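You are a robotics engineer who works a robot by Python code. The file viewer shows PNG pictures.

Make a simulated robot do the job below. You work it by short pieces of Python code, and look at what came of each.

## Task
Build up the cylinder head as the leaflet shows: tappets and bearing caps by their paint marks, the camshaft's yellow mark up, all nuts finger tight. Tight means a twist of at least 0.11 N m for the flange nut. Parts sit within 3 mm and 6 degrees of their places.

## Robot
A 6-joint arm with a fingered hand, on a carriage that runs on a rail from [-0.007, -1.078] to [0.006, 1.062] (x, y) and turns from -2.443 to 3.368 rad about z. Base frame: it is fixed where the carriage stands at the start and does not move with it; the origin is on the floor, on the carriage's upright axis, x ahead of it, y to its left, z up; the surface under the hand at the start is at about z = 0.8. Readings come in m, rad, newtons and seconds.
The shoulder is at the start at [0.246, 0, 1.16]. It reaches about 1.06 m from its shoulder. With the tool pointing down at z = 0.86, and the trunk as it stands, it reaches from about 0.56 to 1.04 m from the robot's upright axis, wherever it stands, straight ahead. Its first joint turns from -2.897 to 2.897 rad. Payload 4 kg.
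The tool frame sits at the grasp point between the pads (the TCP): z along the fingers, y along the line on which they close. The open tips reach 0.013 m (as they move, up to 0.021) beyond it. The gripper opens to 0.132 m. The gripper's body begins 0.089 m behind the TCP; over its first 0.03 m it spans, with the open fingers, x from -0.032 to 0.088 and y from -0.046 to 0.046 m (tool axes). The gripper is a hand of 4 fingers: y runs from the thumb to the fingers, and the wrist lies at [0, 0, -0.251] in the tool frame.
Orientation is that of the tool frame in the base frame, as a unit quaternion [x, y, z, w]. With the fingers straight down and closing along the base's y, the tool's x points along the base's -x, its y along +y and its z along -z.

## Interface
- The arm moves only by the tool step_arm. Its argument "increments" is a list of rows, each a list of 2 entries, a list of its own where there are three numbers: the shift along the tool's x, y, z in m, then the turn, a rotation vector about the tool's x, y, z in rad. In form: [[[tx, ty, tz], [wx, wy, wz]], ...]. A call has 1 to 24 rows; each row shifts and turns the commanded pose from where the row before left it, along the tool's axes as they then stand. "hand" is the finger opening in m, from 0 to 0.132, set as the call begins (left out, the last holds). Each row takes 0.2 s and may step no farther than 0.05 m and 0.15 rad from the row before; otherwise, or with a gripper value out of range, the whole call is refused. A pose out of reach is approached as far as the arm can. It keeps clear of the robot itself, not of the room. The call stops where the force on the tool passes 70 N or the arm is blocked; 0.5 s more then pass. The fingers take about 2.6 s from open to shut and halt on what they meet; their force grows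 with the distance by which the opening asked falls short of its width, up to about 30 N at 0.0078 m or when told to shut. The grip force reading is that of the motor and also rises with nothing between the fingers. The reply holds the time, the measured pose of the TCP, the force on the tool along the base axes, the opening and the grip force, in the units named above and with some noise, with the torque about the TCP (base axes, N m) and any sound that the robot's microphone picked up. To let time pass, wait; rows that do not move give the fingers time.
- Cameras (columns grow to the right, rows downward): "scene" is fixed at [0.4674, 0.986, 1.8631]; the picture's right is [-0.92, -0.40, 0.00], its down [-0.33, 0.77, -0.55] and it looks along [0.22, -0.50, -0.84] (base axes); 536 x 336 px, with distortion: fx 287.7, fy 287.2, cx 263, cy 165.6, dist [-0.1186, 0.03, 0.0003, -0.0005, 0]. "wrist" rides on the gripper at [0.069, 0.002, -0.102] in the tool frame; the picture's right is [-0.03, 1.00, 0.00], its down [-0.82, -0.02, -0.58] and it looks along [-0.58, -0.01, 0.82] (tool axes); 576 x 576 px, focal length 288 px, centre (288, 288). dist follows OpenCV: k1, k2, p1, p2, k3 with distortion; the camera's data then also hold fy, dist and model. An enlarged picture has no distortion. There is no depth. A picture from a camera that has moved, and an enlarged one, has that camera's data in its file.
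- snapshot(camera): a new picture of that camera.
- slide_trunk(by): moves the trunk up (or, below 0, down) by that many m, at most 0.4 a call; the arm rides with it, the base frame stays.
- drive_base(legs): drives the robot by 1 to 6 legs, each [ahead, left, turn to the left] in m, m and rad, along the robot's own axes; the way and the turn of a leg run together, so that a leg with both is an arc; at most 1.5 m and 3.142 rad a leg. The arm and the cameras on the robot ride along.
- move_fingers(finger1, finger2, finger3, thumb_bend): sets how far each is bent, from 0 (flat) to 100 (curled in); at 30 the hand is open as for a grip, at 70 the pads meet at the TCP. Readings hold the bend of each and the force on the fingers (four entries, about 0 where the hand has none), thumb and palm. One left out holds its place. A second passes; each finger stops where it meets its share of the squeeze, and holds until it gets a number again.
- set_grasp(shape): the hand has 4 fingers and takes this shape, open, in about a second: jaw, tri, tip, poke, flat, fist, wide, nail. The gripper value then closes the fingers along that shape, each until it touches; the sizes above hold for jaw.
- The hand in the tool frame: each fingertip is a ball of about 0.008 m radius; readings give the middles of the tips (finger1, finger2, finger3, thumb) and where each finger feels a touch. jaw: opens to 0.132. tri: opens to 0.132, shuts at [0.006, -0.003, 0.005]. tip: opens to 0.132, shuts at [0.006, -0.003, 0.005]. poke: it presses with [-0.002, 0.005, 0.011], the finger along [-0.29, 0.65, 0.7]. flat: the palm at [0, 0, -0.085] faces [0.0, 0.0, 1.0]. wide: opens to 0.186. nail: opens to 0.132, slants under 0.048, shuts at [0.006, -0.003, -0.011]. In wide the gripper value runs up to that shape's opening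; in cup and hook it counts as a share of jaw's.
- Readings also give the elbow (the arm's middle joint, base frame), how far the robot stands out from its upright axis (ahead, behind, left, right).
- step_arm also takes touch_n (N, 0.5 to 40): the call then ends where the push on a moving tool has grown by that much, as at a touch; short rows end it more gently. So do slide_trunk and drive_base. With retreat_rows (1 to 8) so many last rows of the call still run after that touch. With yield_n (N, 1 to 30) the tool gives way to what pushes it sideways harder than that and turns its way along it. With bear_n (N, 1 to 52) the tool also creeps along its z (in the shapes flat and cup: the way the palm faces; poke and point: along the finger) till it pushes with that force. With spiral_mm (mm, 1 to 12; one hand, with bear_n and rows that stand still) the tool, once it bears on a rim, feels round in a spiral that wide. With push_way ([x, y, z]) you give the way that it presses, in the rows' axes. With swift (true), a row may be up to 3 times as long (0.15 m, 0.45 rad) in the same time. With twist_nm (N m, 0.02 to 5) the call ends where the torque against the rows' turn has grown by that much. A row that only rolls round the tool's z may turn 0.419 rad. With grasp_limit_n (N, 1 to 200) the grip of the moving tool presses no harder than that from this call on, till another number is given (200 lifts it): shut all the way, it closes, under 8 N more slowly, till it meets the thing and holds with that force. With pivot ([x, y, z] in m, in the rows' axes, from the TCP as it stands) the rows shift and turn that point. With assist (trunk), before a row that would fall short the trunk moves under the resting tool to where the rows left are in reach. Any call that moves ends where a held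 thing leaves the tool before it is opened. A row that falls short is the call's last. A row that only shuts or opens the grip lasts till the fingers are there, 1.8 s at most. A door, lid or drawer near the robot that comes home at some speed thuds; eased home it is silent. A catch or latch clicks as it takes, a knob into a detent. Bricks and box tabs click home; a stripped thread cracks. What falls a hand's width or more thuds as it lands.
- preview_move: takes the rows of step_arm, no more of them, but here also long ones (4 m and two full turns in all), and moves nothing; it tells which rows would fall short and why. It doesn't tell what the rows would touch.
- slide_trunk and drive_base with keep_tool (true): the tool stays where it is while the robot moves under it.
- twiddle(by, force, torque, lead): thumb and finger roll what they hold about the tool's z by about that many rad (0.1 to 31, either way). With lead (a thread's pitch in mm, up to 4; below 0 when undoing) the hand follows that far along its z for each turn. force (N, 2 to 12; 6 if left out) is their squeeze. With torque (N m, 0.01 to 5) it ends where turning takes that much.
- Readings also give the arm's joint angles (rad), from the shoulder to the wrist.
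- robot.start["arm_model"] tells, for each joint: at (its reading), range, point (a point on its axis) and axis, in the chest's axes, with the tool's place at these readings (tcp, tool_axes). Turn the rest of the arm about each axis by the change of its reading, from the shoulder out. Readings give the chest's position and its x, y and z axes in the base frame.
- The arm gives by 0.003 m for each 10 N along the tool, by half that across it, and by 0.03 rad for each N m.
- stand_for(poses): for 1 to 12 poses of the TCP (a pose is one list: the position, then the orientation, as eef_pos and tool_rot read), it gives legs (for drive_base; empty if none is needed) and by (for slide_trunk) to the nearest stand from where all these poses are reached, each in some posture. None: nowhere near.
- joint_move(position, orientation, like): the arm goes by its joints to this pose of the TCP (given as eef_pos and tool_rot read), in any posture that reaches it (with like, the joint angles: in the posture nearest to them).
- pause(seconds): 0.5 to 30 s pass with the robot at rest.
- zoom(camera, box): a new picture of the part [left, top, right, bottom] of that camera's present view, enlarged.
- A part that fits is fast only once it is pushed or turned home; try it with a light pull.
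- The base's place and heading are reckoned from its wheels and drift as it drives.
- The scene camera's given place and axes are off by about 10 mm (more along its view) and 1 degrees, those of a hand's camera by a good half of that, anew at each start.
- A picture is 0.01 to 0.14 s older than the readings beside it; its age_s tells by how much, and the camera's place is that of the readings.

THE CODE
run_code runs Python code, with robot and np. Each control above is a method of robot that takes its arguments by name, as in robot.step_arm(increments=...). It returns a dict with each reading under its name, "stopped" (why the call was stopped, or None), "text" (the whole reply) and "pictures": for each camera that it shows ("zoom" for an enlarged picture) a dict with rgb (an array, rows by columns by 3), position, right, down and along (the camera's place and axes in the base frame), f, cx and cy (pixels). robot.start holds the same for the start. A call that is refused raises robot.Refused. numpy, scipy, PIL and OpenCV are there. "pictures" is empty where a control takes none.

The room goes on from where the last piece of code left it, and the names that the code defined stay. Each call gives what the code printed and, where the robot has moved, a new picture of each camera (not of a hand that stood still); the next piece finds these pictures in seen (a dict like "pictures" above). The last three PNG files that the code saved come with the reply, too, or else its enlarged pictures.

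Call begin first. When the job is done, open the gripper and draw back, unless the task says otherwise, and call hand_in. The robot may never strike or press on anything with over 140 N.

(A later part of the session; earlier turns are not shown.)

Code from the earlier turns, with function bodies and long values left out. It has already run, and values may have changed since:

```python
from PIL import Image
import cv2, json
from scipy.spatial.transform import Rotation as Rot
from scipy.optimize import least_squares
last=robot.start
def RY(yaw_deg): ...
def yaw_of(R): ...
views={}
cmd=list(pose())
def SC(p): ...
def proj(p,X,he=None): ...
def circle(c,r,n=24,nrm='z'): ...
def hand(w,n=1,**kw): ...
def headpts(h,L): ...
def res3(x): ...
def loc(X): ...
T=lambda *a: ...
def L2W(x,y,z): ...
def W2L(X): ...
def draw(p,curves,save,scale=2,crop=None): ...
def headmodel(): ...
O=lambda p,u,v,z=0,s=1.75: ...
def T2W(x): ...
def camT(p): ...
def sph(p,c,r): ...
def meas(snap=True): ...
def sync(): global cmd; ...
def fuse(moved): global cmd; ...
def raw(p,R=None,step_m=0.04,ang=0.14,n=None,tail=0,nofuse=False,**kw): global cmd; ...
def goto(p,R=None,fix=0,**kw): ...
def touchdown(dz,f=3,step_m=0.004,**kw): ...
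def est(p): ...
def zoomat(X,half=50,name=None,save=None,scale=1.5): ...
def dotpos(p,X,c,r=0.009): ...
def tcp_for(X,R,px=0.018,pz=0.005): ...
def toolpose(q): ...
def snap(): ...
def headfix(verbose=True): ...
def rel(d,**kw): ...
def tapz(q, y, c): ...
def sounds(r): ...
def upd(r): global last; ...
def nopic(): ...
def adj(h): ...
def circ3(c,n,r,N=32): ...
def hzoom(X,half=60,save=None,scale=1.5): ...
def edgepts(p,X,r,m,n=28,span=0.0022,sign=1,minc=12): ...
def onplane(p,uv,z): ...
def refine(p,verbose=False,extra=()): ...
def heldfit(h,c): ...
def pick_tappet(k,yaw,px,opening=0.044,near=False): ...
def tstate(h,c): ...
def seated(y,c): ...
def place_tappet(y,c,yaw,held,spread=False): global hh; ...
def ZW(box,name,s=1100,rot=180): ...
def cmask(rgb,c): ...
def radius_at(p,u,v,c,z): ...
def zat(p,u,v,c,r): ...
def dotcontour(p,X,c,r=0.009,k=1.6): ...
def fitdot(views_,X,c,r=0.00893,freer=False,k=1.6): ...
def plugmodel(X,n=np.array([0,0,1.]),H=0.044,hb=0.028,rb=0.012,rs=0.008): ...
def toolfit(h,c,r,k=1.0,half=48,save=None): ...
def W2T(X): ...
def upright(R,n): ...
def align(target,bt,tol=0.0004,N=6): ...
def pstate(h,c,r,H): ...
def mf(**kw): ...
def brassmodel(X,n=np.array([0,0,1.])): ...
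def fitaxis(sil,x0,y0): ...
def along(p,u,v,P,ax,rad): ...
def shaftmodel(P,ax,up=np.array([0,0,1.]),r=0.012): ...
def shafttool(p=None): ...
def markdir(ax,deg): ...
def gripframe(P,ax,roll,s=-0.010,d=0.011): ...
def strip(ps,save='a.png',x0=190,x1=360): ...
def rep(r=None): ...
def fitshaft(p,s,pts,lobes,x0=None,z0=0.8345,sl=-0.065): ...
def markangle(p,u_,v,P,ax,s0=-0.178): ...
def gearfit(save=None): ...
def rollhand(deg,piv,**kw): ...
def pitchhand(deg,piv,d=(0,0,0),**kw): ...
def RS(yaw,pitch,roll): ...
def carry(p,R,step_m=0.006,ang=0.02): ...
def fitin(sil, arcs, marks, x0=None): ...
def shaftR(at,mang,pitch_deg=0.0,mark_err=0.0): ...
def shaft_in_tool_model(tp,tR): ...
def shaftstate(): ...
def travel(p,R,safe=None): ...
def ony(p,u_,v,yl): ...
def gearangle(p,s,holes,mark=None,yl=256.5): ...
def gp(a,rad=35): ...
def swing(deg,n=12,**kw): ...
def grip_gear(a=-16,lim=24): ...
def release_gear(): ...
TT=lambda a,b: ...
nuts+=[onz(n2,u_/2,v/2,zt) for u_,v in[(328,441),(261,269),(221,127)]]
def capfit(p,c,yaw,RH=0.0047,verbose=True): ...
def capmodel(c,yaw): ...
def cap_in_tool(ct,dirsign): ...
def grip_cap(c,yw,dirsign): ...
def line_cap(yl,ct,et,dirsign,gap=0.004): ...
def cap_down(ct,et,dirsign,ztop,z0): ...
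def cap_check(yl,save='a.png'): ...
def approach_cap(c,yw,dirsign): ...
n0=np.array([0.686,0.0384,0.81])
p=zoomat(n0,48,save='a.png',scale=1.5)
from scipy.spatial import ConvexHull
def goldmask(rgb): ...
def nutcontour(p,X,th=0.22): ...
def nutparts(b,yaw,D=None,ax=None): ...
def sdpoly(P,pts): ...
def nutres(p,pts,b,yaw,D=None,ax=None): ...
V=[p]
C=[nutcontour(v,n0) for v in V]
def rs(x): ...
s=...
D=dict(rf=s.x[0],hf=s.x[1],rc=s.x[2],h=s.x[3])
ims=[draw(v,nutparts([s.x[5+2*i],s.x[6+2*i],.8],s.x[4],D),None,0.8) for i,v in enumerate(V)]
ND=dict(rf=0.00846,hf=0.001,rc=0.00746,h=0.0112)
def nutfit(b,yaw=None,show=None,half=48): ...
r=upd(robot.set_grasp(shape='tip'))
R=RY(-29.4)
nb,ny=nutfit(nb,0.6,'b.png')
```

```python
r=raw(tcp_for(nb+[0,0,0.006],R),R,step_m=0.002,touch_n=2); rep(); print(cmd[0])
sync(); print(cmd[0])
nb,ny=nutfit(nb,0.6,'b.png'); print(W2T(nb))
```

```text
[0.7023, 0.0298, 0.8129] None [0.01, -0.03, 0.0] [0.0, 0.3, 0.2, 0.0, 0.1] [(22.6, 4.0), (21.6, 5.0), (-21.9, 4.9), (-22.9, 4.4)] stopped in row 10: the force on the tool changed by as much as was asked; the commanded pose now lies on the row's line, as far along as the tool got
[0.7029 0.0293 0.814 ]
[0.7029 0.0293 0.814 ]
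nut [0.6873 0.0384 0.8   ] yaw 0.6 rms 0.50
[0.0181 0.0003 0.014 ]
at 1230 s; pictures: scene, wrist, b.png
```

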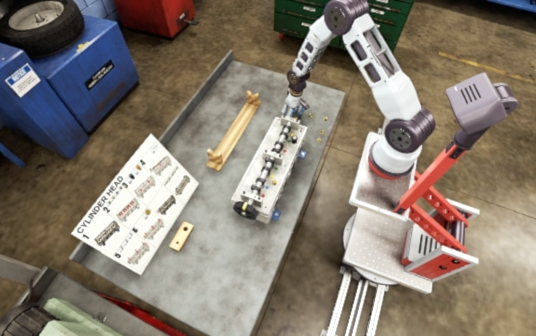

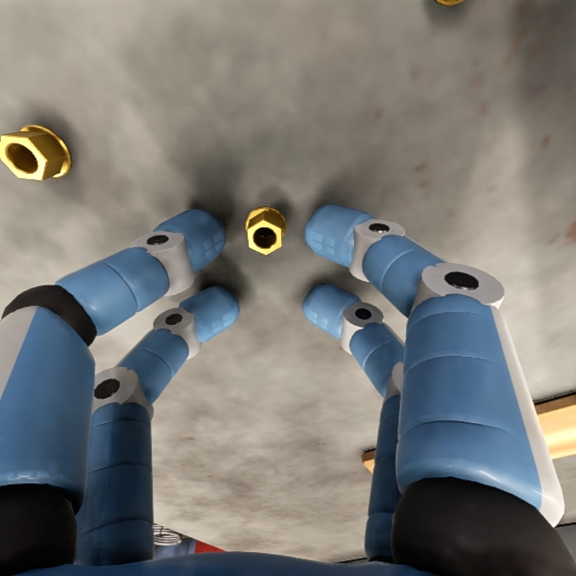

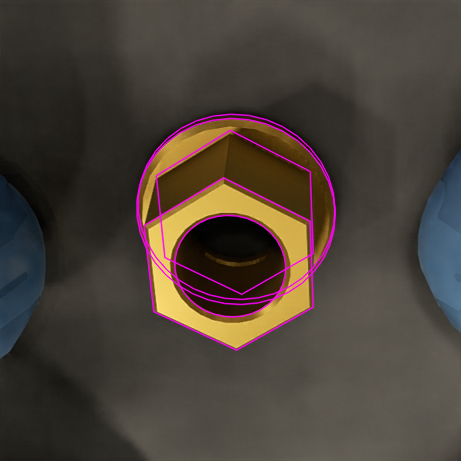

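```python
rel([0,0,0.0006],tail=1)
hand(0.0,1,grasp_limit_n=6); rep(); hand(0.0,3); rep(); print(last['text'])
p=zoomat(nb+[0,0,.005],70,save='a.png',scale=1.25)
```

```text
[0.7027, 0.03, 0.8133] [-0.19, 0.03, 0.72] [0.0, -0.01, -0.02] [0.1, 0.1, 0.0, 0.0, 0.2] [(17.7, 6.1), (11.5, 5.2), (-11.0, 5.0), (-14.0, 4.2)] None
[0.7018, 0.0299, 0.8151] [0.1, 0.09, 0.58] [-0.01, 0.0, 0.06] [3.5, 0.0, 0.0, 0.0, 3.8] [(15.1, 5.2), (6.9, 5.0), (-5.7, 5.6), (-12.0, 4.9)] None
time: 1232.5
eef_pos: [0.7018, 0.0299, 0.8151]
tool_rot: [0.253, 0.967, 0.0, -0.002]
wrist_force: [0.2, -0.1, 0.9]
mean force: [0.1, 0.09, 0.58]
torque: [-0.01, 0.0, 0.06]
width: 0.0057
grasp_force: 3.3
shape: tip
bend: [66.0, 71.0, 71.0, 67.0]
finger forces: [3.5, 0.0, 0.0, 0.0, 3.8, 0.1]
fingertips: [[0.0182, 0.0151, 0.0052], [-0.0179, 0.0069, 0.005], [-0.018, -0.0057, 0.0056], [0.018, -0.012, 0.0049]]
touch: [[0.0175, 0.0087, 0.005], -, -, [0.0187, -0.006, 0.0047]]
joint angles: [0.433, 0.85, 0.0, 1.967, 0.0, 0.326, -1.491]
elbow: [0.5617, 0.0934, 1.4096]
joints allow a turn about the tool's z of: [4.538, -1.396]
trunk travel left (down, up): [-0.476, 0.153]
robot x, y, heading: [0.0006, 0.2423, -0.002]
stands out: [0.761, 0.3, 1.052, 1.549]
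chest position: [0.2479, 0.2407, 1.1605]
chest axes: [[1.0, 0.0001, 0.0], [-0.0001, 1.0, 0.0], [0.0, 0.0, 1.0]]
at 1233 s; pictures: scene, wrist, a.png
```

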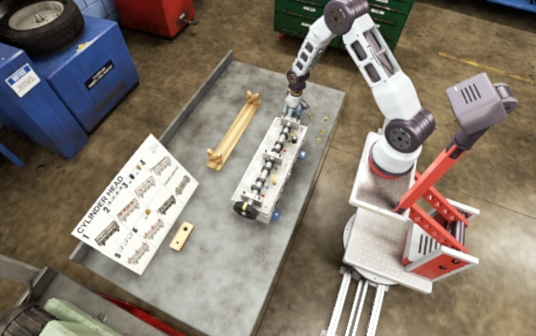

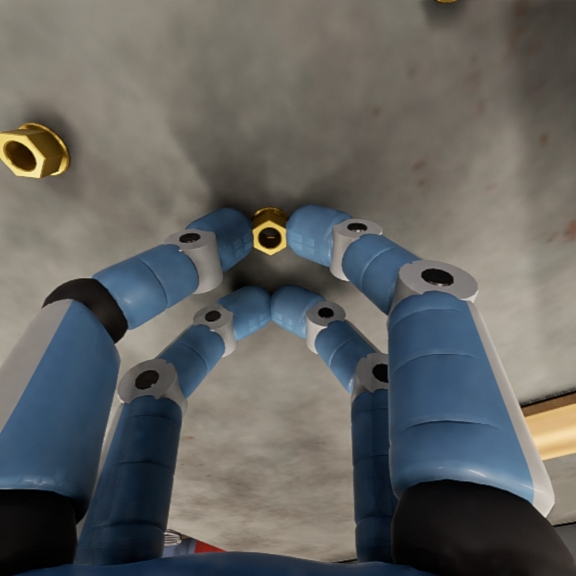

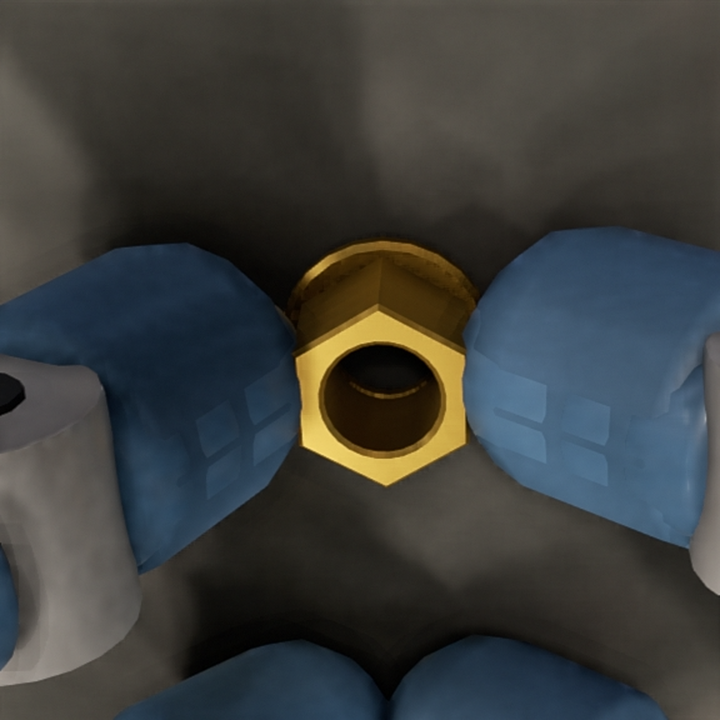

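```python
r=upd(robot.twiddle(by=0.5,force=6)); print(r['text']); sync()
p=zoomat(nb+[0,0,.005],70,save='a.png',scale=1.25)
```

```text
>> ['strokes: 1']
time: 1238.1
eef_pos: [0.702, 0.0294, 0.8154]
tool_rot: [0.483, 0.875, -0.001, 0.0]
wrist_force: [0.3, 0.5, -0.7]
mean force: [-0.17, -0.29, 0.15]
torque: [-0.04, 0.02, 0.01]
width: 0.0093
grasp_force: 0.0
shape: tip
bend: [64.0, 69.0, 69.0, 67.0]
finger forces: [0.1, 0.0, 0.1, 0.0, 0.0, 0.1]
fingertips: [[0.0173, 0.018, 0.0061], [-0.0182, 0.0096, 0.0049], [-0.0184, -0.0085, 0.0047], [0.0181, -0.0136, 0.0063]]
joint angles: [0.435, 0.85, 0.0, 1.97, -0.002, 0.321, -0.995]
elbow: [0.5602, 0.095, 1.4087]
trunk travel left (down, up): [-0.476, 0.153]
robot x, y, heading: [0.0006, 0.2423, -0.002]
stands out: [0.761, 0.3, 1.052, 1.549]
chest position: [0.2479, 0.2407, 1.1605]
chest axes: [[1.0, 0.0001, 0.0], [-0.0001, 1.0, 0.0], [0.0, 0.0, 1.0]]
fingers rolled: 0.506
strokes: 1
at 1238 s; pictures: scene, wrist, a.png
```

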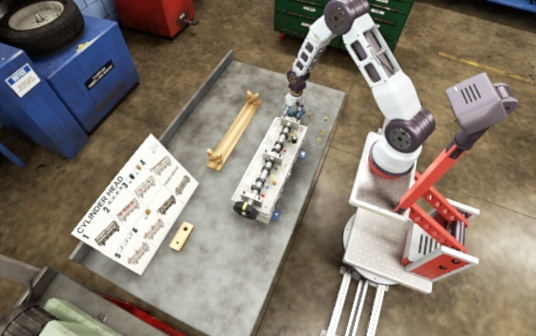

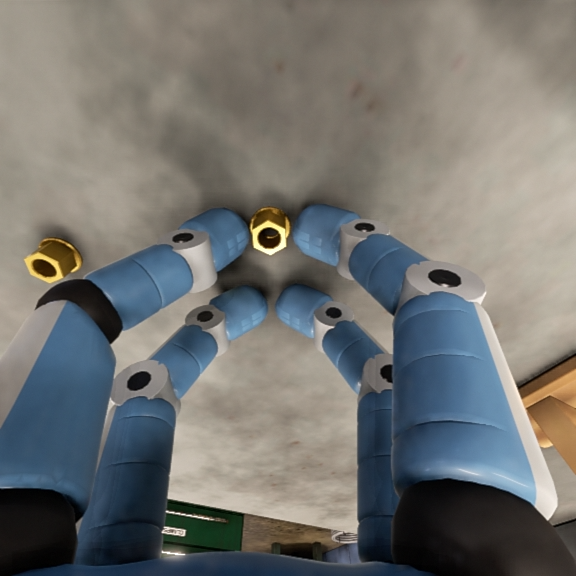

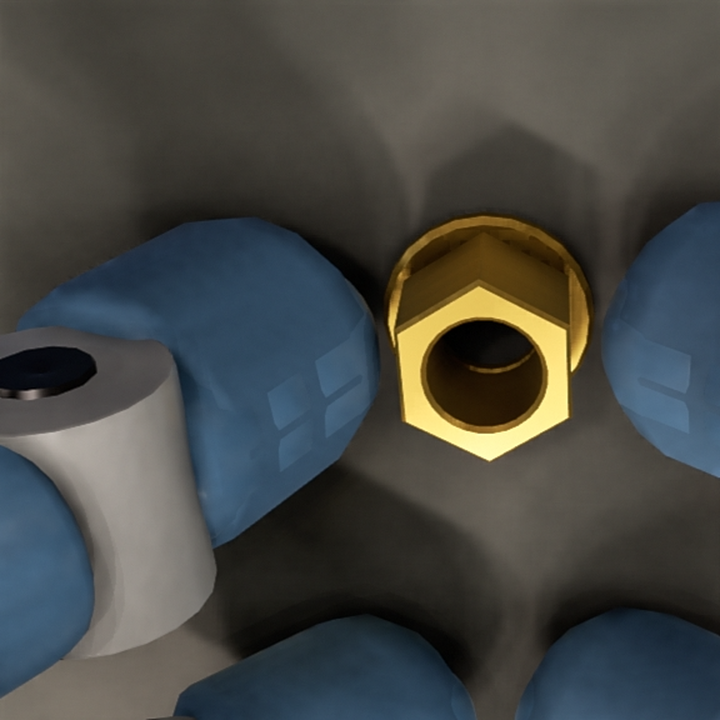

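```python
def nut_in_tool(bt,yaw=None,show=None,free_z=False,verbose=True,tilt=True):
    """base centre of the nut in the tool frame (z kept), world yaw of flats, tilt about tool y"""
    b=T2W(bt); p=zoomat(b+[0,0,.005],48); c_=nutcontour(p,b+[0,0,.005])
    a=p['rgb'].astype(int); blue=cv2.dilate(((a[...,2]-a[...,0])>12).astype(np.uint8),np.ones((17,17),np.uint8))
    c_=c_[blue[c_[:,1].astype(int),c_[:,0].astype(int)]==0]
    ty=cmd[1].apply([0,1,0]); y0=yaw_of(cmd[1])+90 if yaw is None else yaw
    def mod(x):
        ax=Rot.from_rotvec(ty*np.radians(x[3])); return T2W([x[0],x[1],bt[2]]),x[2],None,ax
    f=lambda x:np.r_[nutres(p,c_,*mod(x)),x[3]*(0.3 if tilt else 30)]
    s=least_squares(f,[bt[0],bt[1],y0,0],x_scale=[.001,.001,10,5],loss='soft_l1'); x=s.x
    if verbose: print('nut in tool',np.round(x[:2]*1000,2),'yaw rel %.1f tilt %.1f'%((x[2]-yaw_of(cmd[1])-90+30)%60-30,x[3]),len(c_),'rms %.2f'%np.std(s.fun))
    if show: draw(p,nutparts(*mod(x)),show,1.0)
    return np.array([x[0],x[1],bt[2]]),x[2],x[3]
hand(0.024,2); sync()
nb,ny=nutfit(T2W([0.018,0.001,0.015])*[1,1,0]+[0,0,0.8]); print(W2T(nb),yaw_of(cmd[1]))
R=RY(yaw_of(cmd[1])+((ny-yaw_of(cmd[1])-90+30)%60-30))
raw(nb+[0,0,0.014]-R.apply([0.018,0.001,0]),R,tail=1); print(cmd[0]); nb,ny=nutfit(nb,ny); bt=W2T(nb); print(bt)
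hand(0.0,3,grasp_limit_n=6); rep(); hand(0.0,3,grasp_limit_n=12); rep()
goto(cmd[0]+[0,0,0.024],step_m=0.006); rep()
bt,ny,tl=nut_in_tool(bt,show='a.png')
```

```text
nut [0.6951 0.045  0.8   ] yaw 32.2 rms 0.45
[0.0176 0.002  0.0148] -57.846350042540465
[0.7039 0.0294 0.814 ]
nut [0.6954 0.0451 0.8   ] yaw 31.7 rms 0.46
[0.0178 0.0011 0.014 ]
[0.7034, 0.03, 0.8146] [-0.45, 0.09, 2.85] [0.03, 0.07, 0.02] [1.3, 0.0, 0.0, 0.1, 4.4] [(17.1, 4.8), (7.3, 4.8), (-6.7, 4.6), (-11.3, 6.2)] None
[0.7036, 0.03, 0.8151] [-0.08, 0.1, 1.14] [-0.05, -0.05, 0.0] [0.1, 0.0, 0.0, 0.1, 0.0] [(9.6, 5.7), (6.5, 6.7), (-5.8, 5.7), (-4.8, 5.0)] stopped in row 3: the held thing left the tool; the commanded pose is now the measured one
[0.7045, 0.0302, 0.8376] None [0.01, 0.04, -0.01] [0.0, 0.0, 0.0, 0.0, 0.0] [(7.8, 4.6), (4.7, 5.4), (-4.4, 5.2), (-3.5, 5.0)] None
nut in tool [-0.96 -2.41] yaw rel -2.4 tilt 58.6 45 rms 15.58
at 1244 s; pictures: scene, wrist, a.png
```

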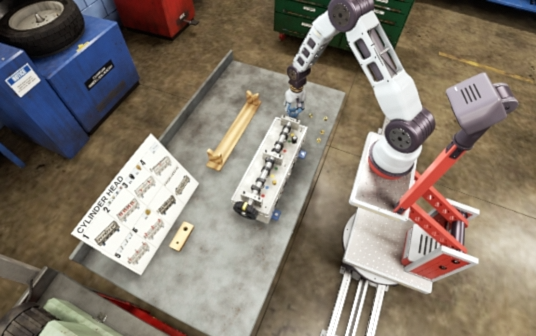

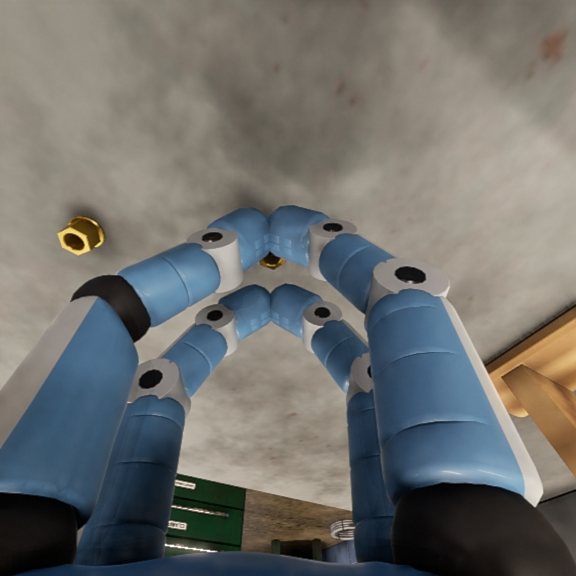

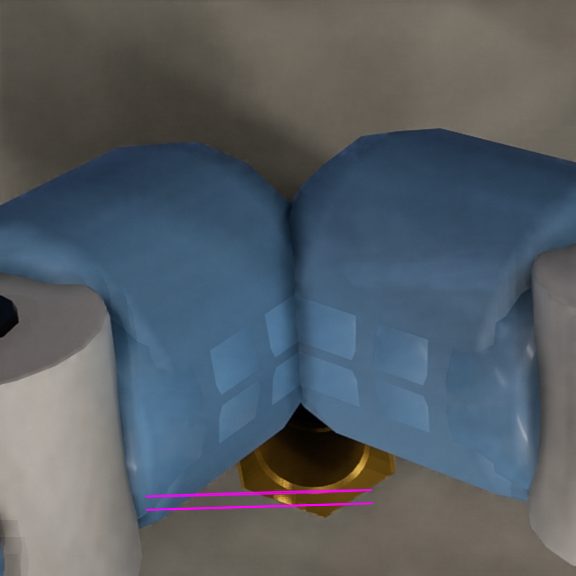

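```python
hand(0.03,3); sync()
nb=T2W([0.0,0,0.038])*[1,1,0]+[0,0,.8]
nb,ny=nutfit(nb,show='a.png'); print(W2T(nb))
```

```text
nut [0.7079 0.0266 0.8   ] yaw 36.4 rms 22.62
[-0.004   0.0011  0.0377]
at 1245 s; pictures: scene, wrist, a.png
```

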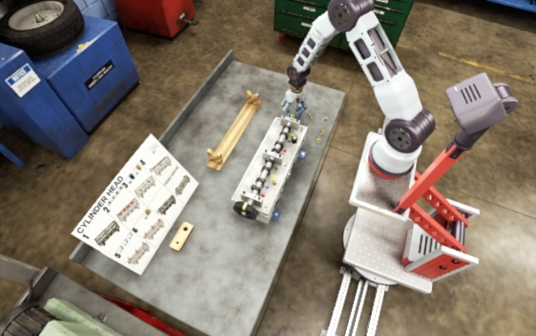

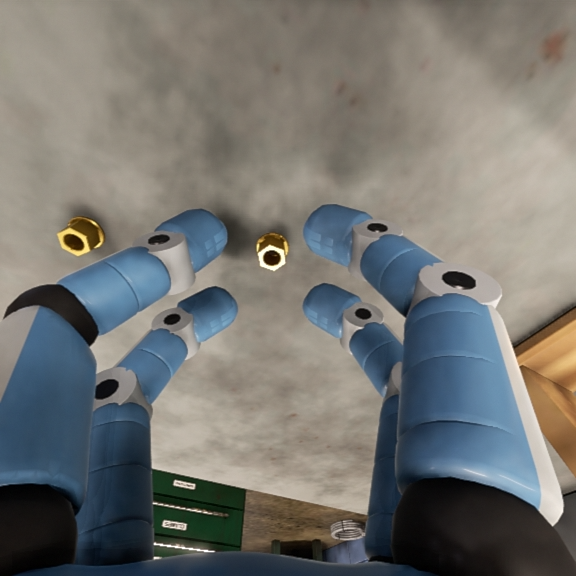

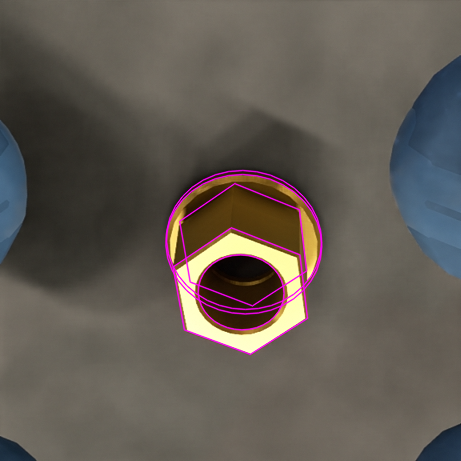

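```python
def goldmask(rgb):
    a=cv2.GaussianBlur(rgb.astype(np.float32),(0,0),0.8); m=(a[...,0]-a[...,2])/(a[...,0]+a[...,2]+20)
    return np.where((a[...,0]>235)&(a[...,1]>235)&(a[...,0]-a[...,2]>25),0.5,m)
def best_yaw(ny,pref):
    return pref+((ny-90-pref+30)%60-30)
def down_to_nut(nb,ny,R):
    goto(nb+[0,0,0.024]-R.apply([0.018,0.001,0]),R,fix=1,step_m=0.01); nb,ny=nutfit(nb,ny)
    R=RY(best_yaw(ny,yaw_of(R)))
    r=raw(nb+[0,0,0.011]-R.apply([0.018,0.001,0]),R,step_m=0.002,touch_n=2); print(r['stopped'] is not None,cmd[0])
    rel([0,0,0.001],tail=1); zb=cmd[0][2]
    for k in range(3):
        nb,ny=nutfit(nb,ny); bt=W2T(nb); e=bt[:2]-[0.018,0.001]; print(bt)
        if abs(e[0])<0.0005 and abs(e[1])<0.001: break
        rel(cmd[1].apply([e[0]*.8,e[1]*.8,0]),tail=1)
    return nb,ny,bt
nb,ny=nutfit(nb,show='b.png')
R=RY(best_yaw(ny,-58))
nb,ny,bt=down_to_nut(nb,ny,R)
hand(0.0,1,grasp_limit_n=6)
for k in range(4): hand(0.0,1); print(last['finger forces'],last['fingertips'][0],last['fingertips'][3],last.get('touch'),last['mean force'])
bt,ny,tl=nut_in_tool(bt,show='a.png')
```

```text
nut [0.7079 0.0267 0.8   ] yaw 36.9 rms 0.85
nut [0.7076 0.0265 0.8   ] yaw 37.1 rms 0.47
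True [0.7188 0.0111 0.8144]
nut [0.7081 0.0261 0.8   ] yaw 37.3 rms 0.48
[0.0184 0.0005 0.0154]
[4.4, 0.0, 0.0, 0.0, 4.4, 0.0] [0.0176, 0.0147, 0.005] [0.0181, -0.0124, 0.0043] [[0.0196, 0.0078, 0.0036], None, None, [0.0179, -0.0077, 0.0041]] [0.15, -0.18, -0.14]
[4.5, 0.0, 0.0, 0.1, 4.4, 0.0] [0.018, 0.0137, 0.0049] [0.0181, -0.0124, 0.0043] [[0.0192, 0.0076, 0.0044], None, None, [0.0184, -0.0075, 0.0048]] [-0.01, -0.17, 0.46]
[4.5, 0.0, 0.0, 0.0, 4.5, 0.0] [0.018, 0.0137, 0.0049] [0.0181, -0.0124, 0.0043] [[0.0187, 0.0081, 0.0042], None, None, [0.0178, -0.0069, 0.0048]] [0.24, -0.09, 0.14]
[4.5, 0.0, 0.0, 0.1, 4.5, 0.1] [0.018, 0.0137, 0.0049] [0.0181, -0.0124, 0.0043] [[0.0201, 0.0079, 0.0044], None, None, [0.0176, -0.0067, 0.005]] [0.27, 0.32, 0.21]
nut in tool [18.18  0.8 ] yaw rel 1.7 tilt 4.6 116 rms 3.09
at 1252 s; pictures: scene, wrist, b.png, a.png
```

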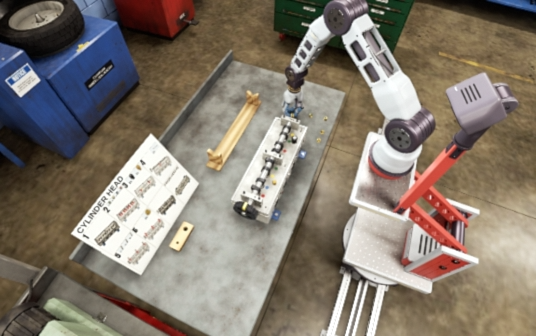

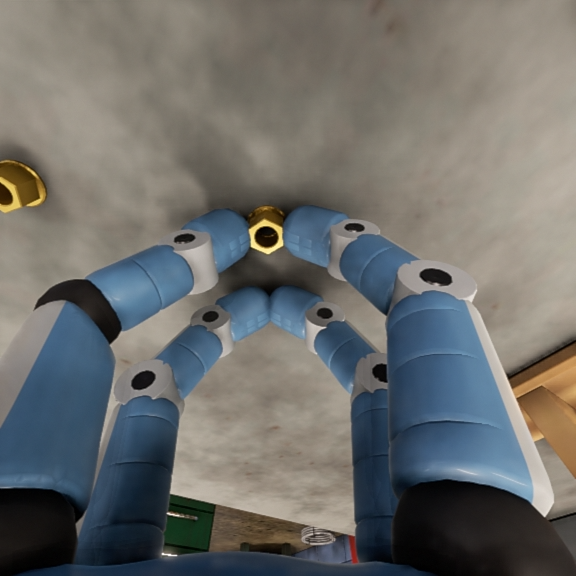

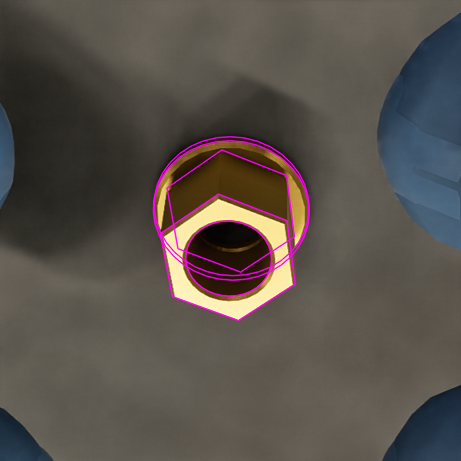

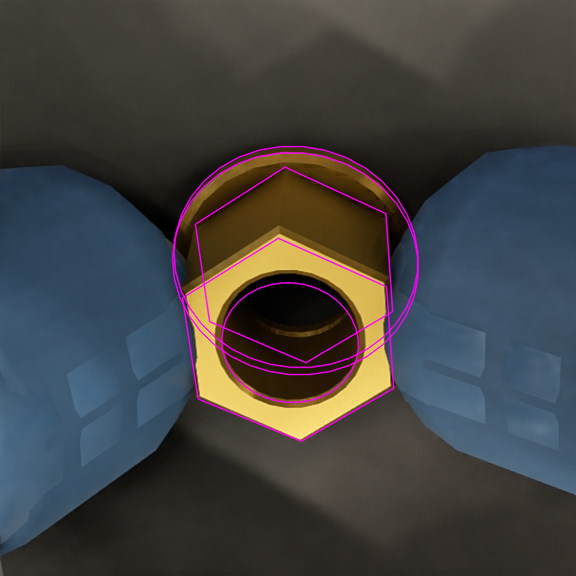

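```python
def nut_in_tool(bt,yaw=None,show=None,free_z=False,verbose=True,tilt=True):
    b=T2W(bt); p=zoomat(b+[0,0,.005],48); c_=nutcontour(p,b+[0,0,.005]); views['nut']=p
    a=p['rgb'].astype(int); blue=cv2.dilate(((a[...,2]-a[...,0])>8).astype(np.uint8),np.ones((17,17),np.uint8))
    c_=c_[blue[c_[:,1].astype(int),c_[:,0].astype(int)]==0]
    ty=cmd[1].apply([0,1,0]); tx=cmd[1].apply([1,0,0]); y0=yaw_of(cmd[1])+90 if yaw is None else yaw
    def mod(x):
        ax=Rot.from_rotvec(ty*np.radians(x[3])+tx*np.radians(x[5])); return T2W([x[0],x[1],x[4]]),x[2],None,ax
    f=lambda x:np.r_[nutres(p,c_,*mod(x)),x[3]*(0.2 if tilt else 30),x[5]*(0.2 if tilt else 30),(x[4]-bt[2])*1000*(0.5 if free_z else 100)]
    s=least_squares(f,[bt[0],bt[1],y0,0,bt[2],0],x_scale=[.001,.001,10,5,.001,5],loss='soft_l1'); x=s.x
    if verbose: print('nut in tool',np.round(x[[0,1,4]]*1000,2),'yaw rel %.1f tilt y %.1f x %.1f'%((x[2]-yaw_of(cmd[1])-90+30)%60-30,x[3],x[5]),len(c_),'rms %.2f'%np.std(s.fun))
    if show:
        im=draw(p,nutparts(*mod(x)),None,1.25)
        for q in c_: cv2.circle(im,(int(q[0]*1.25),int(q[1]*1.25)),1,(0,255,0),-1)
        Image.fromarray(im).save(show)
    return x[[0,1,4]],x[2],x[[3,5]]
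nut_in_tool(bt,show='b.png',free_z=True)
goto(cmd[0]+[0,0,0.015],step_m=0.004); rep()
_=nut_in_tool(bt,show='a.png',free_z=True)
```

```text
nut in tool [18.46  0.87 14.1 ] yaw rel 1.4 tilt y 1.2 x 0.4 112 rms 0.43
[0.7189, 0.0117, 0.8306] None [0.04, -0.01, -0.01] [4.4, 0.0, 0.0, 0.1, 4.5] [(13.7, 4.9), (6.1, 3.7), (-6.6, 4.3), (-12.4, 4.3)] None
nut in tool [18.31  0.83 14.12] yaw rel 1.5 tilt y 0.7 x 0.6 113 rms 2.73
at 1253 s; pictures: scene, wrist, b.png, a.png
```

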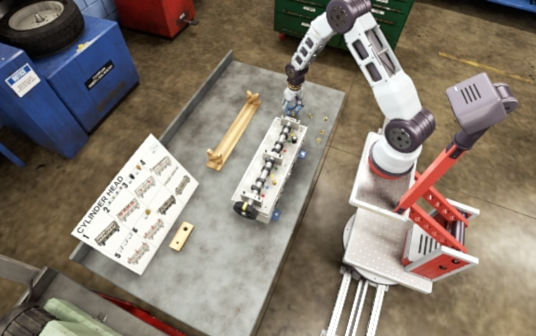

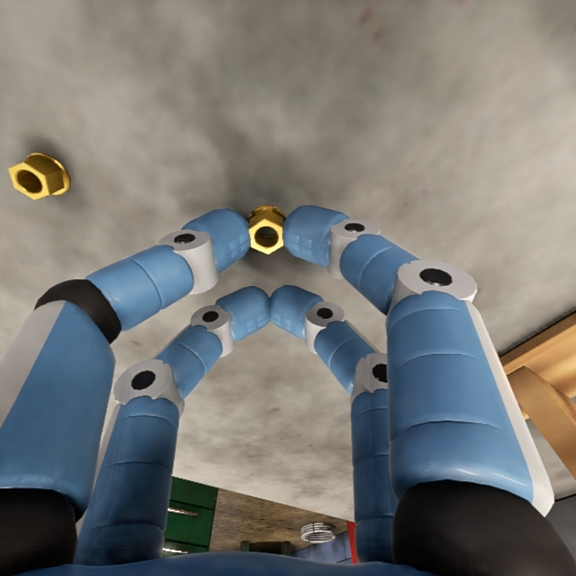

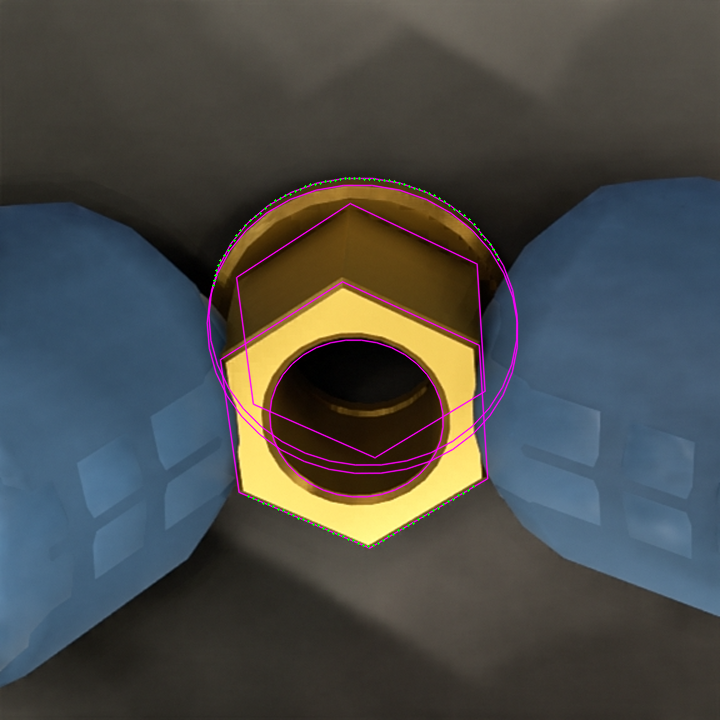

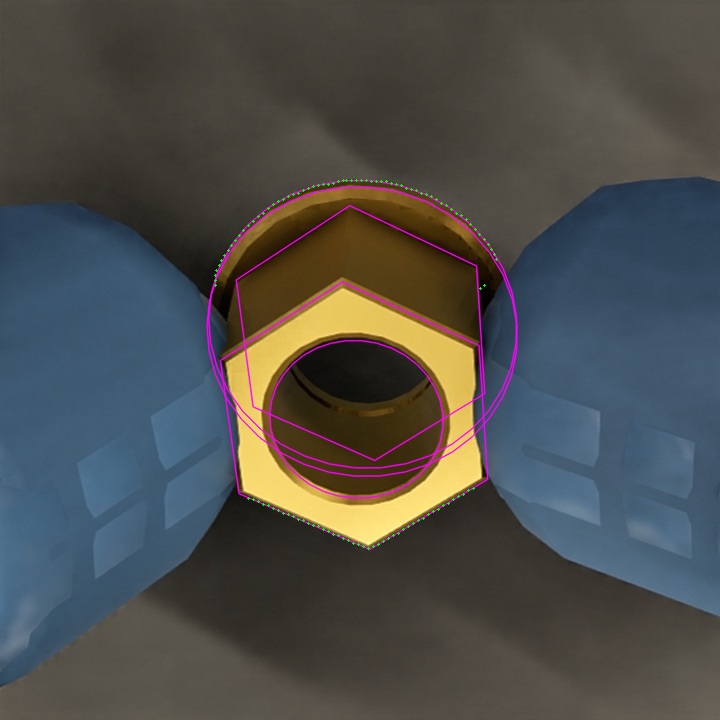

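```python
bt=np.array([0.0183,0.00083,0.0141])
S=L2W(29,-195,57.7); R=RY(60)
travel(S+[0,0,0.05]-R.apply(bt),R); goto(S+[0,0,0.03]-R.apply(bt),R,fix=1,step_m=0.01); rep()
bt,ny,tl=nut_in_tool(bt,free_z=True)
def studparts(S):
    return [circle(S,0.003),circle(S-[0,0,.001],0.004),circle(S-[0,0,.0104],0.004)]
p=zoomat(S,48); draw(p,studparts(S),'a.png',1.25); Image.fromarray(p['rgb']).save('b.png')
```

```text
[0.7107, 0.2071, 1.0206] None [0.01, -0.01, -0.04] [4.5, 0.0, 0.0, 0.0, 4.5] [(13.7, 4.9), (6.1, 3.7), (-6.6, 4.3), (-12.4, 4.3)] None
Traceback (most recent call last):
  File "code130", line 3, in nut_in_tool
    b=T2W(bt); p=zoomat(b+[0,0,.005],48); c_=nutcontour(p,b+[0,0,.005]); views['nut']=p
                 ~~~~~~^^^^^^^^^^^^^^^^^
  File "code24", line 7, in zoomat
    u,v=proj(p0,X)[0]
        ~~~~^^^^^^
  File "code11", line 11, in proj
    o,R,f=cam(p,he); Y=(np.atleast_2d(X)-o)@R
          ~~~^^^^^^
  File "code11", line 7, in cam
    if np.linalg.norm(p['position']-S['position'])<1e-6: return SC(p)
                                    ~^^^^^^^^^^^^
IndexError: only integers, slices (`:`), ellipsis (`...`), numpy.newaxis (`None`) and integer or boolean arrays are valid indices
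at 1260 s; pictures: scene, wrist
```

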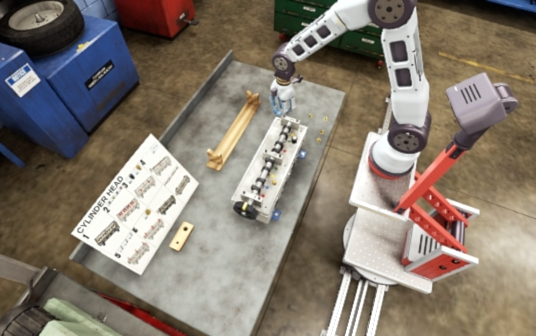

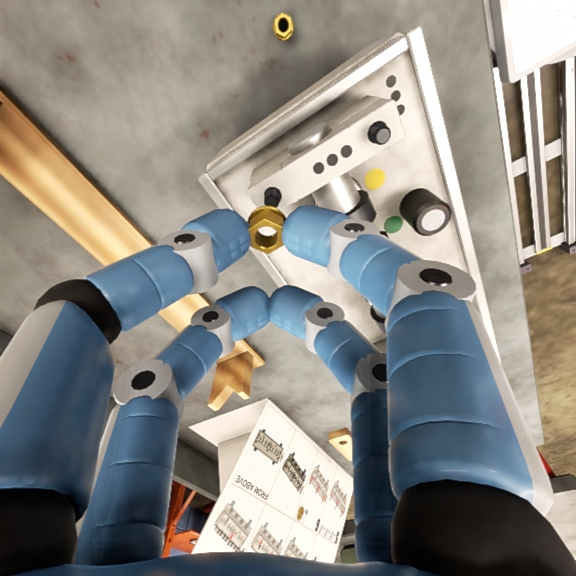

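```python
S=robot.start['pictures']['scene']
import types,dis
mine={'V','C','D','s','ims','rs','far','near','n0','z0','tgt','nb','ny','tl','bt','r','n','f','k','d','z','gap'}
def gl(code):
    o={i.argval for i in dis.get_instructions(code) if i.opname=='LOAD_GLOBAL'}
    for c_ in code.co_consts:
        if isinstance(c_,types.CodeType): o|=gl(c_)
    return o
G={}
for n_,f_ in list(globals().items()):
    if isinstance(f_,types.FunctionType) and f_.__code__.co_filename.startswith('code'):
        for g_ in gl(f_.__code__):
            if g_ in globals() and not callable(globals()[g_]) and not isinstance(globals()[g_],types.ModuleType): G.setdefault(g_,[]).append(n_)
print({k_:v_[:5] for k_,v_ in G.items()})
ST=L2W(29,-195,57.7)
bt,ny,tl=nut_in_tool(bt,free_z=True)
def studparts(St):
    return [circle(St,0.003),circle(St-[0,0,.001],0.004),circle(St-[0,0,.0104],0.004)]
p=zoomat(ST,48); draw(p,studparts(ST),'a.png',1.25); Image.fromarray(p['rgb']).save('b.png')
```

```text
{'robot': ['Z', 'step', 'look', 'settle_look', 'hand'], 'last': ['pose', 'brief', 'pick_tappet', 'tstate', 'pstate'], 'R0': ['RY'], 'cmd': ['goto', 'raw', 'zoomat', 'T2W', 'fuse'], 'views': ['look', 'res', 'zoomat', 'res3', 'toolfit'], 'PV': ['sync', 'fuse'], 'ZR': ['raw', 'hand', 'swing'], 'S': ['cam', 'scene_at'], 'HE': ['cam'], 'obs': ['res', 'res3'], 'T0': ['mk', 'camT', 'meas', 'toolpose'], 'RC0': ['mk', 'camT', 'meas', 'toolpose'], 'V': ['res2', 'rs'], 'ob2': ['res2'], 'oy': ['res3', 'headmodel'], 'vn': ['res3'], 'dots': ['refine'], 'dcol': ['refine'], 'RD': ['refine'], 'hd': ['loc', 'O', 'L2W'], 'py': ['headmodel'], 'SAFE': ['travel', 'pick_tappet', 'release_gear'], 'ZT': ['pick_tappet'], 'tap': ['pick_tappet'], 's_': ['radius_at', 'zat'], 'C': ['rs'], 'ps': ['carry'], 'at': ['shaft_in_tool_model',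 'shaftstate'], 'Pt': ['shaft_in_tool_model', 'shaftstate'], 'J1': ['shaftstate'], 'hy': ['ony', 'swing'], 'NEAR': ['grip_gear'], 'n2': ['TT'], 'n1': ['TT'], 'ND': ['nutparts']}
nut in tool [17.9   0.93 14.81] yaw rel 2.3 tilt y -0.0 x -0.4 112 rms 1.31
at 1260 s; pictures: a.png, b.png
```

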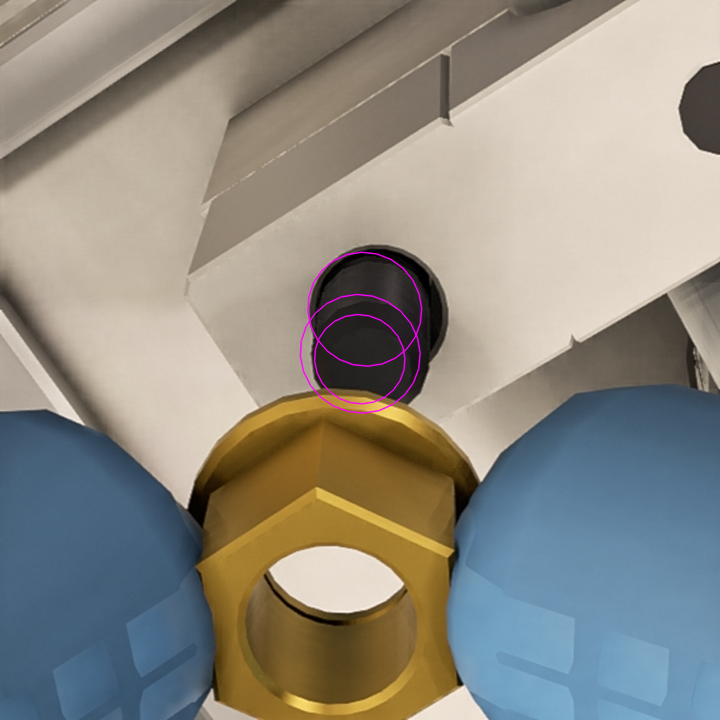

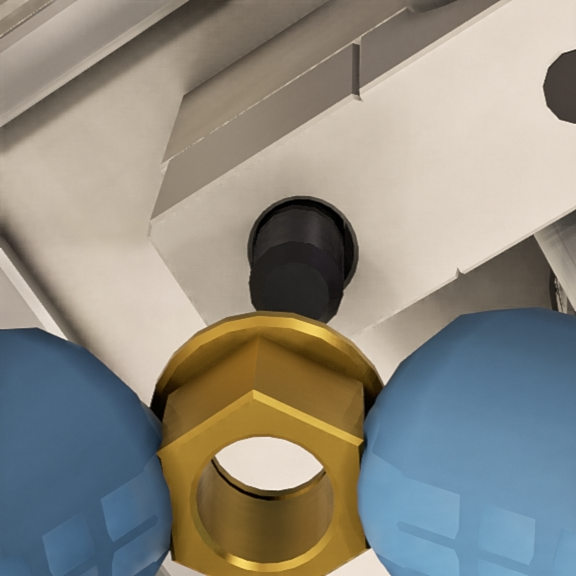

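```python
def studfit(St,show=None,verbose=True):
    p=zoomat(St,48); a=cv2.GaussianBlur(p['rgb'].astype(np.float32),(0,0),0.8); g=a.mean(2); uv=proj(p,St-[0,0,.004])[0]
    u_,v_=int(uv[0]),int(uv[1]); sub=g[max(0,v_-90):v_+60,max(0,u_-90):u_+90]; lo,hi=np.percentile(sub,8),np.percentile(sub,75); th=lo+0.55*(hi-lo)
    other=((a[...,0]-a[...,2])/(a[...,0]+a[...,2]+20)>0.22)|((a[...,2]-a[...,0])>14)
    b=((g<th)&~other).astype(np.uint8); b=cv2.morphologyEx(b,cv2.MORPH_OPEN,np.ones((7,7),np.uint8))
    cs,_=cv2.findContours(b,cv2.RETR_EXTERNAL,cv2.CHAIN_APPROX_NONE)
    c_=max(cs,key=lambda c_:cv2.pointPolygonTest(c_,(float(uv[0]),float(uv[1])),True))[::2,0,:]
    c_=c_[cv2.dilate(other.astype(np.uint8),np.ones((11,11),np.uint8))[c_[:,1],c_[:,0]]==0]+.5
    c_=c_[np.linalg.norm(c_-uv,axis=1)<100]
    def parts(x):
        s=np.array([x[0],x[1],St[2]]); return [circle(s,.003),circle(s-[0,0,.001],.0039),circle(s-[0,0,.0104],.0039),circle(s+[x[2],x[3],-.0104],.0049)]
    def f(x):
        L=parts(x); return np.r_[np.minimum(sdpoly(proj(p,np.vstack(L[:3])),c_),sdpoly(proj(p,L[3]),c_)),x[2:4]*1000*3]
    s=least_squares(f,[St[0],St[1],0,0],x_scale=.001,loss='soft_l1'); s=least_squares(f,s.x,x_scale=.001,loss='cauchy'); x=s.x
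    if verbose: print('stud off',np.round((x[:2]-St[:2])*1000,2),'hole',np.round(x[2:]*1000,2),len(c_),'med %.2f'%np.median(abs(s.fun)))
    if show:
        im=draw(p,parts(x),None,1.25)
        for q in c_: cv2.circle(im,(int(q[0]*1.25),int(q[1]*1.25)),1,(0,255,0),-1)
        Image.fromarray(im).save(show)
    return np.array([x[0],x[1],St[2]])
bt[2]=0.0143
goto(ST+[0,0,0.036]-R.apply(bt),R,tail=1)
bt,ny,tl=nut_in_tool(bt)
for k in range(4):
    s_w=studfit(ST,'a.png'); e=s_w-T2W(bt); print('err',e*1000)
    if np.hypot(*e[:2])<0.0003: break
    rel([e[0]*.8,e[1]*.8,0],tail=1)
```

```text
nut in tool [17.96  0.91 14.3 ] yaw rel 2.4 tilt y -1.4 x -0.1 115 rms 1.54
stud off [0.25 0.41] hole [-0.22  0.2 ] 153 med 0.25
err [  0.478    0.7248 -36.0721]
stud off [0.95 0.06] hole [-0.23  0.19] 170 med 0.29
err [  0.7981  -0.1996 -36.0721]
stud off [ 0.42 -0.71] hole [-0.19  0.23] 173 med 0.28
err [ -0.3752  -0.814  -36.0721]
stud off [-0.28 -0.44] hole [-0.17  0.24] 172 med 0.29
err [ -0.7743   0.1069 -36.0721]
at 1262 s; pictures: scene, wrist, a.png
```

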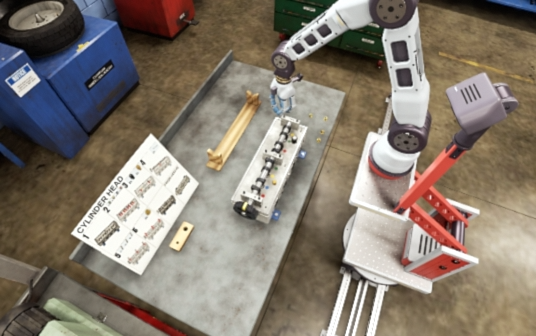

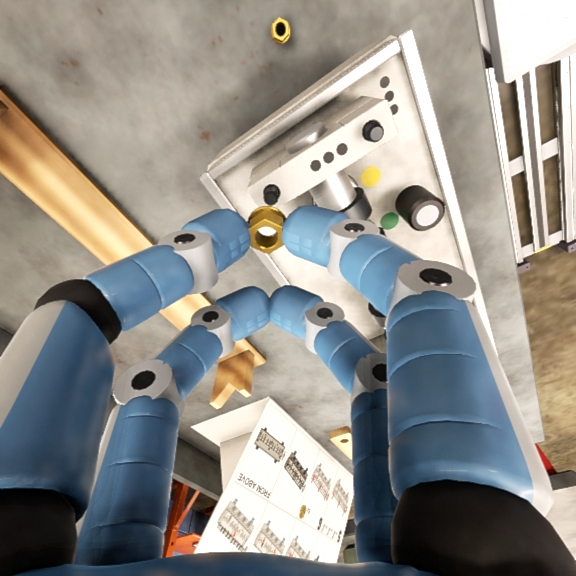

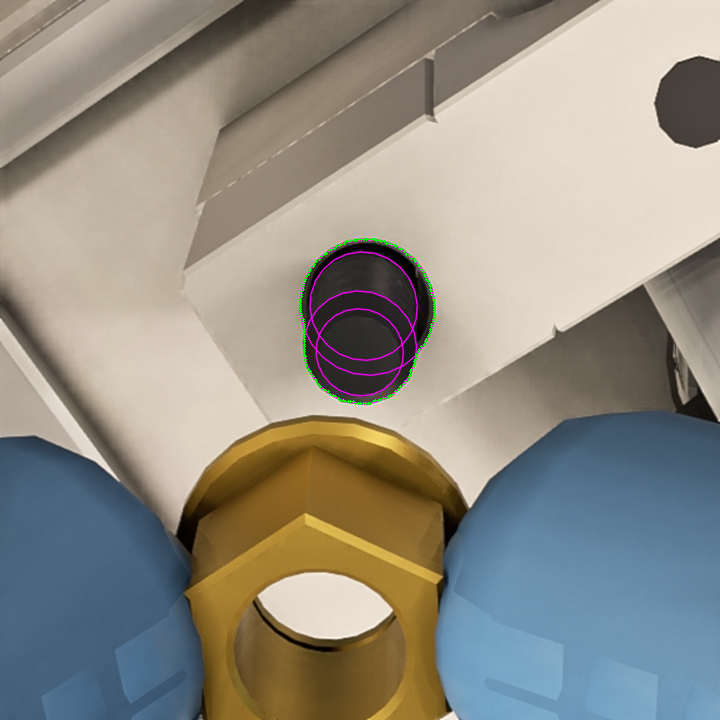

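```python
for k in range(5):
    hand(0.0,3)
    s_w=studfit(ST,verbose=False); e=s_w-T2W(bt); print('err',e*1000)
    if np.hypot(*e[:2])<0.00035: break
    rel([e[0]*.5,e[1]*.5,0],tail=1)
r=rel([0,0,-0.034],step_m=0.004,touch_n=2,tail=2); rep()
p=zoomat(T2W(bt)+[0,0,.005],48); draw(p,studparts(s_w),'a.png',1.25)
```

```text
err [  0.1346   0.5456 -36.0721]
err [  0.5387  -0.3523 -36.0721]
err [ -0.1364  -0.0979 -36.0721]
[0.7102, 0.2078, 0.9934] [0.03, -0.14, -0.07] [-0.01, -0.02, 0.0] [4.5, 0.0, 0.0, 0.0, 4.5] [(13.7, 4.9), (6.1, 3.7), (-6.6, 4.3), (-12.4, 4.3)] None
at 1268 s; pictures: scene, wrist, a.png
```

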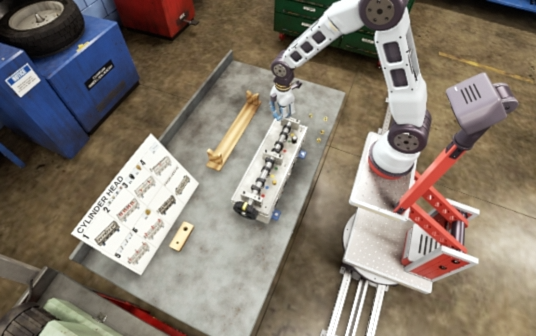

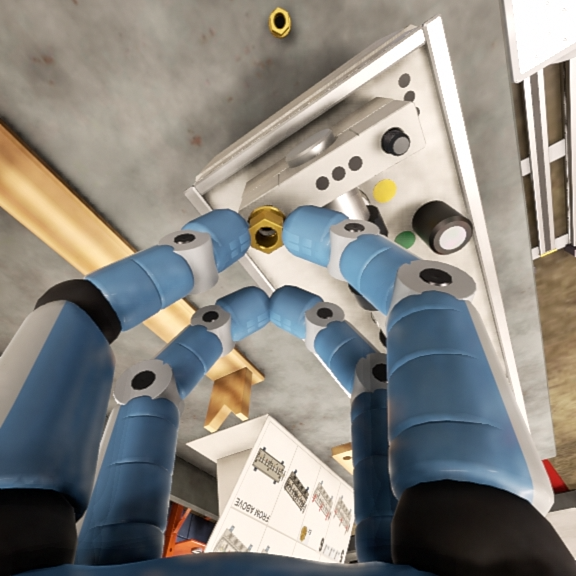

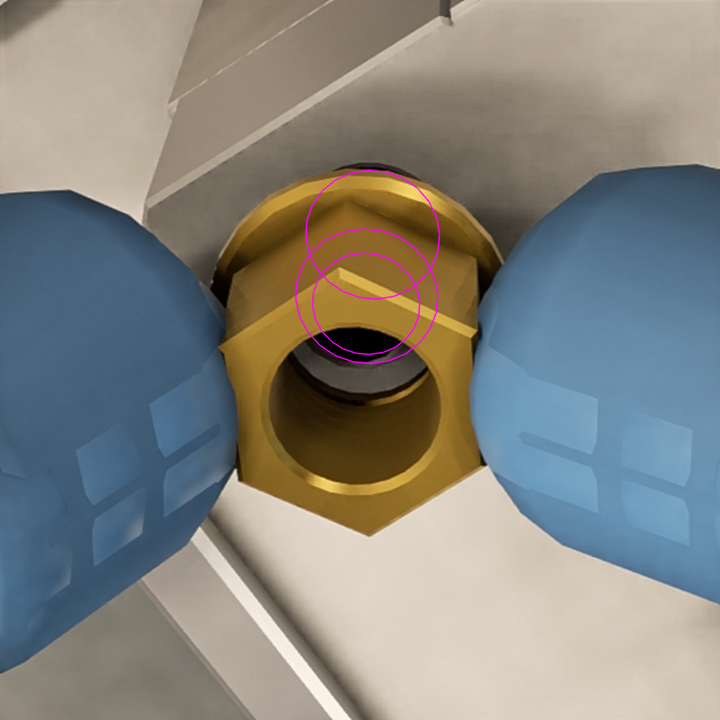

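```python
r=rel([0,0,-0.006],step_m=0.0006,touch_n=1.5,tail=2); rep(); print(r['text'].split('\n')[:3])
hand(0.0,3); rep(); sync(); print(W2L(T2W(bt)))
bt2,ny,tl=nut_in_tool(bt,show='a.png')
tp,tR,q=headfix(); print(W2L(tp+tR.apply(bt2)))
```

```text
[0.7093, 0.2086, 0.9887] [-0.22, 0.5, -0.24] [-0.03, 0.04, -0.02] [4.5, 0.0, 0.0, 0.0, 4.4] [(13.7, 4.9), (6.1, 3.7), (-6.6, 4.3), (-12.4, 4.3)] None
['time: 1270.5', 'eef_pos: [0.7093, 0.2086, 0.9887]', 'tool_rot: [-0.499, 0.866, 0.002, -0.004]']
[0.7093, 0.2086, 0.9887] [-0.26, 0.13, -0.04] [-0.01, 0.0, 0.01] [4.6, 0.0, 0.0, 0.1, 4.5] [(13.7, 4.9), (6.1, 3.7), (-6.6, 4.3), (-12.4, 4.3)] None
[  28.286  -194.2641   54.485 ]
nut in tool [18.16  1.02 14.3 ] yaw rel 2.4 tilt y 0.3 x -1.0 115 rms 1.57
dots [(0, 28), (1, 21)] [ 1.0267 -0.4259 -0.0949 -0.3399 -0.4163 -0.3382] 0.3346168419572429
[  29.1883 -194.853    54.3875]
at 1271 s; pictures: scene, wrist, a.png
```

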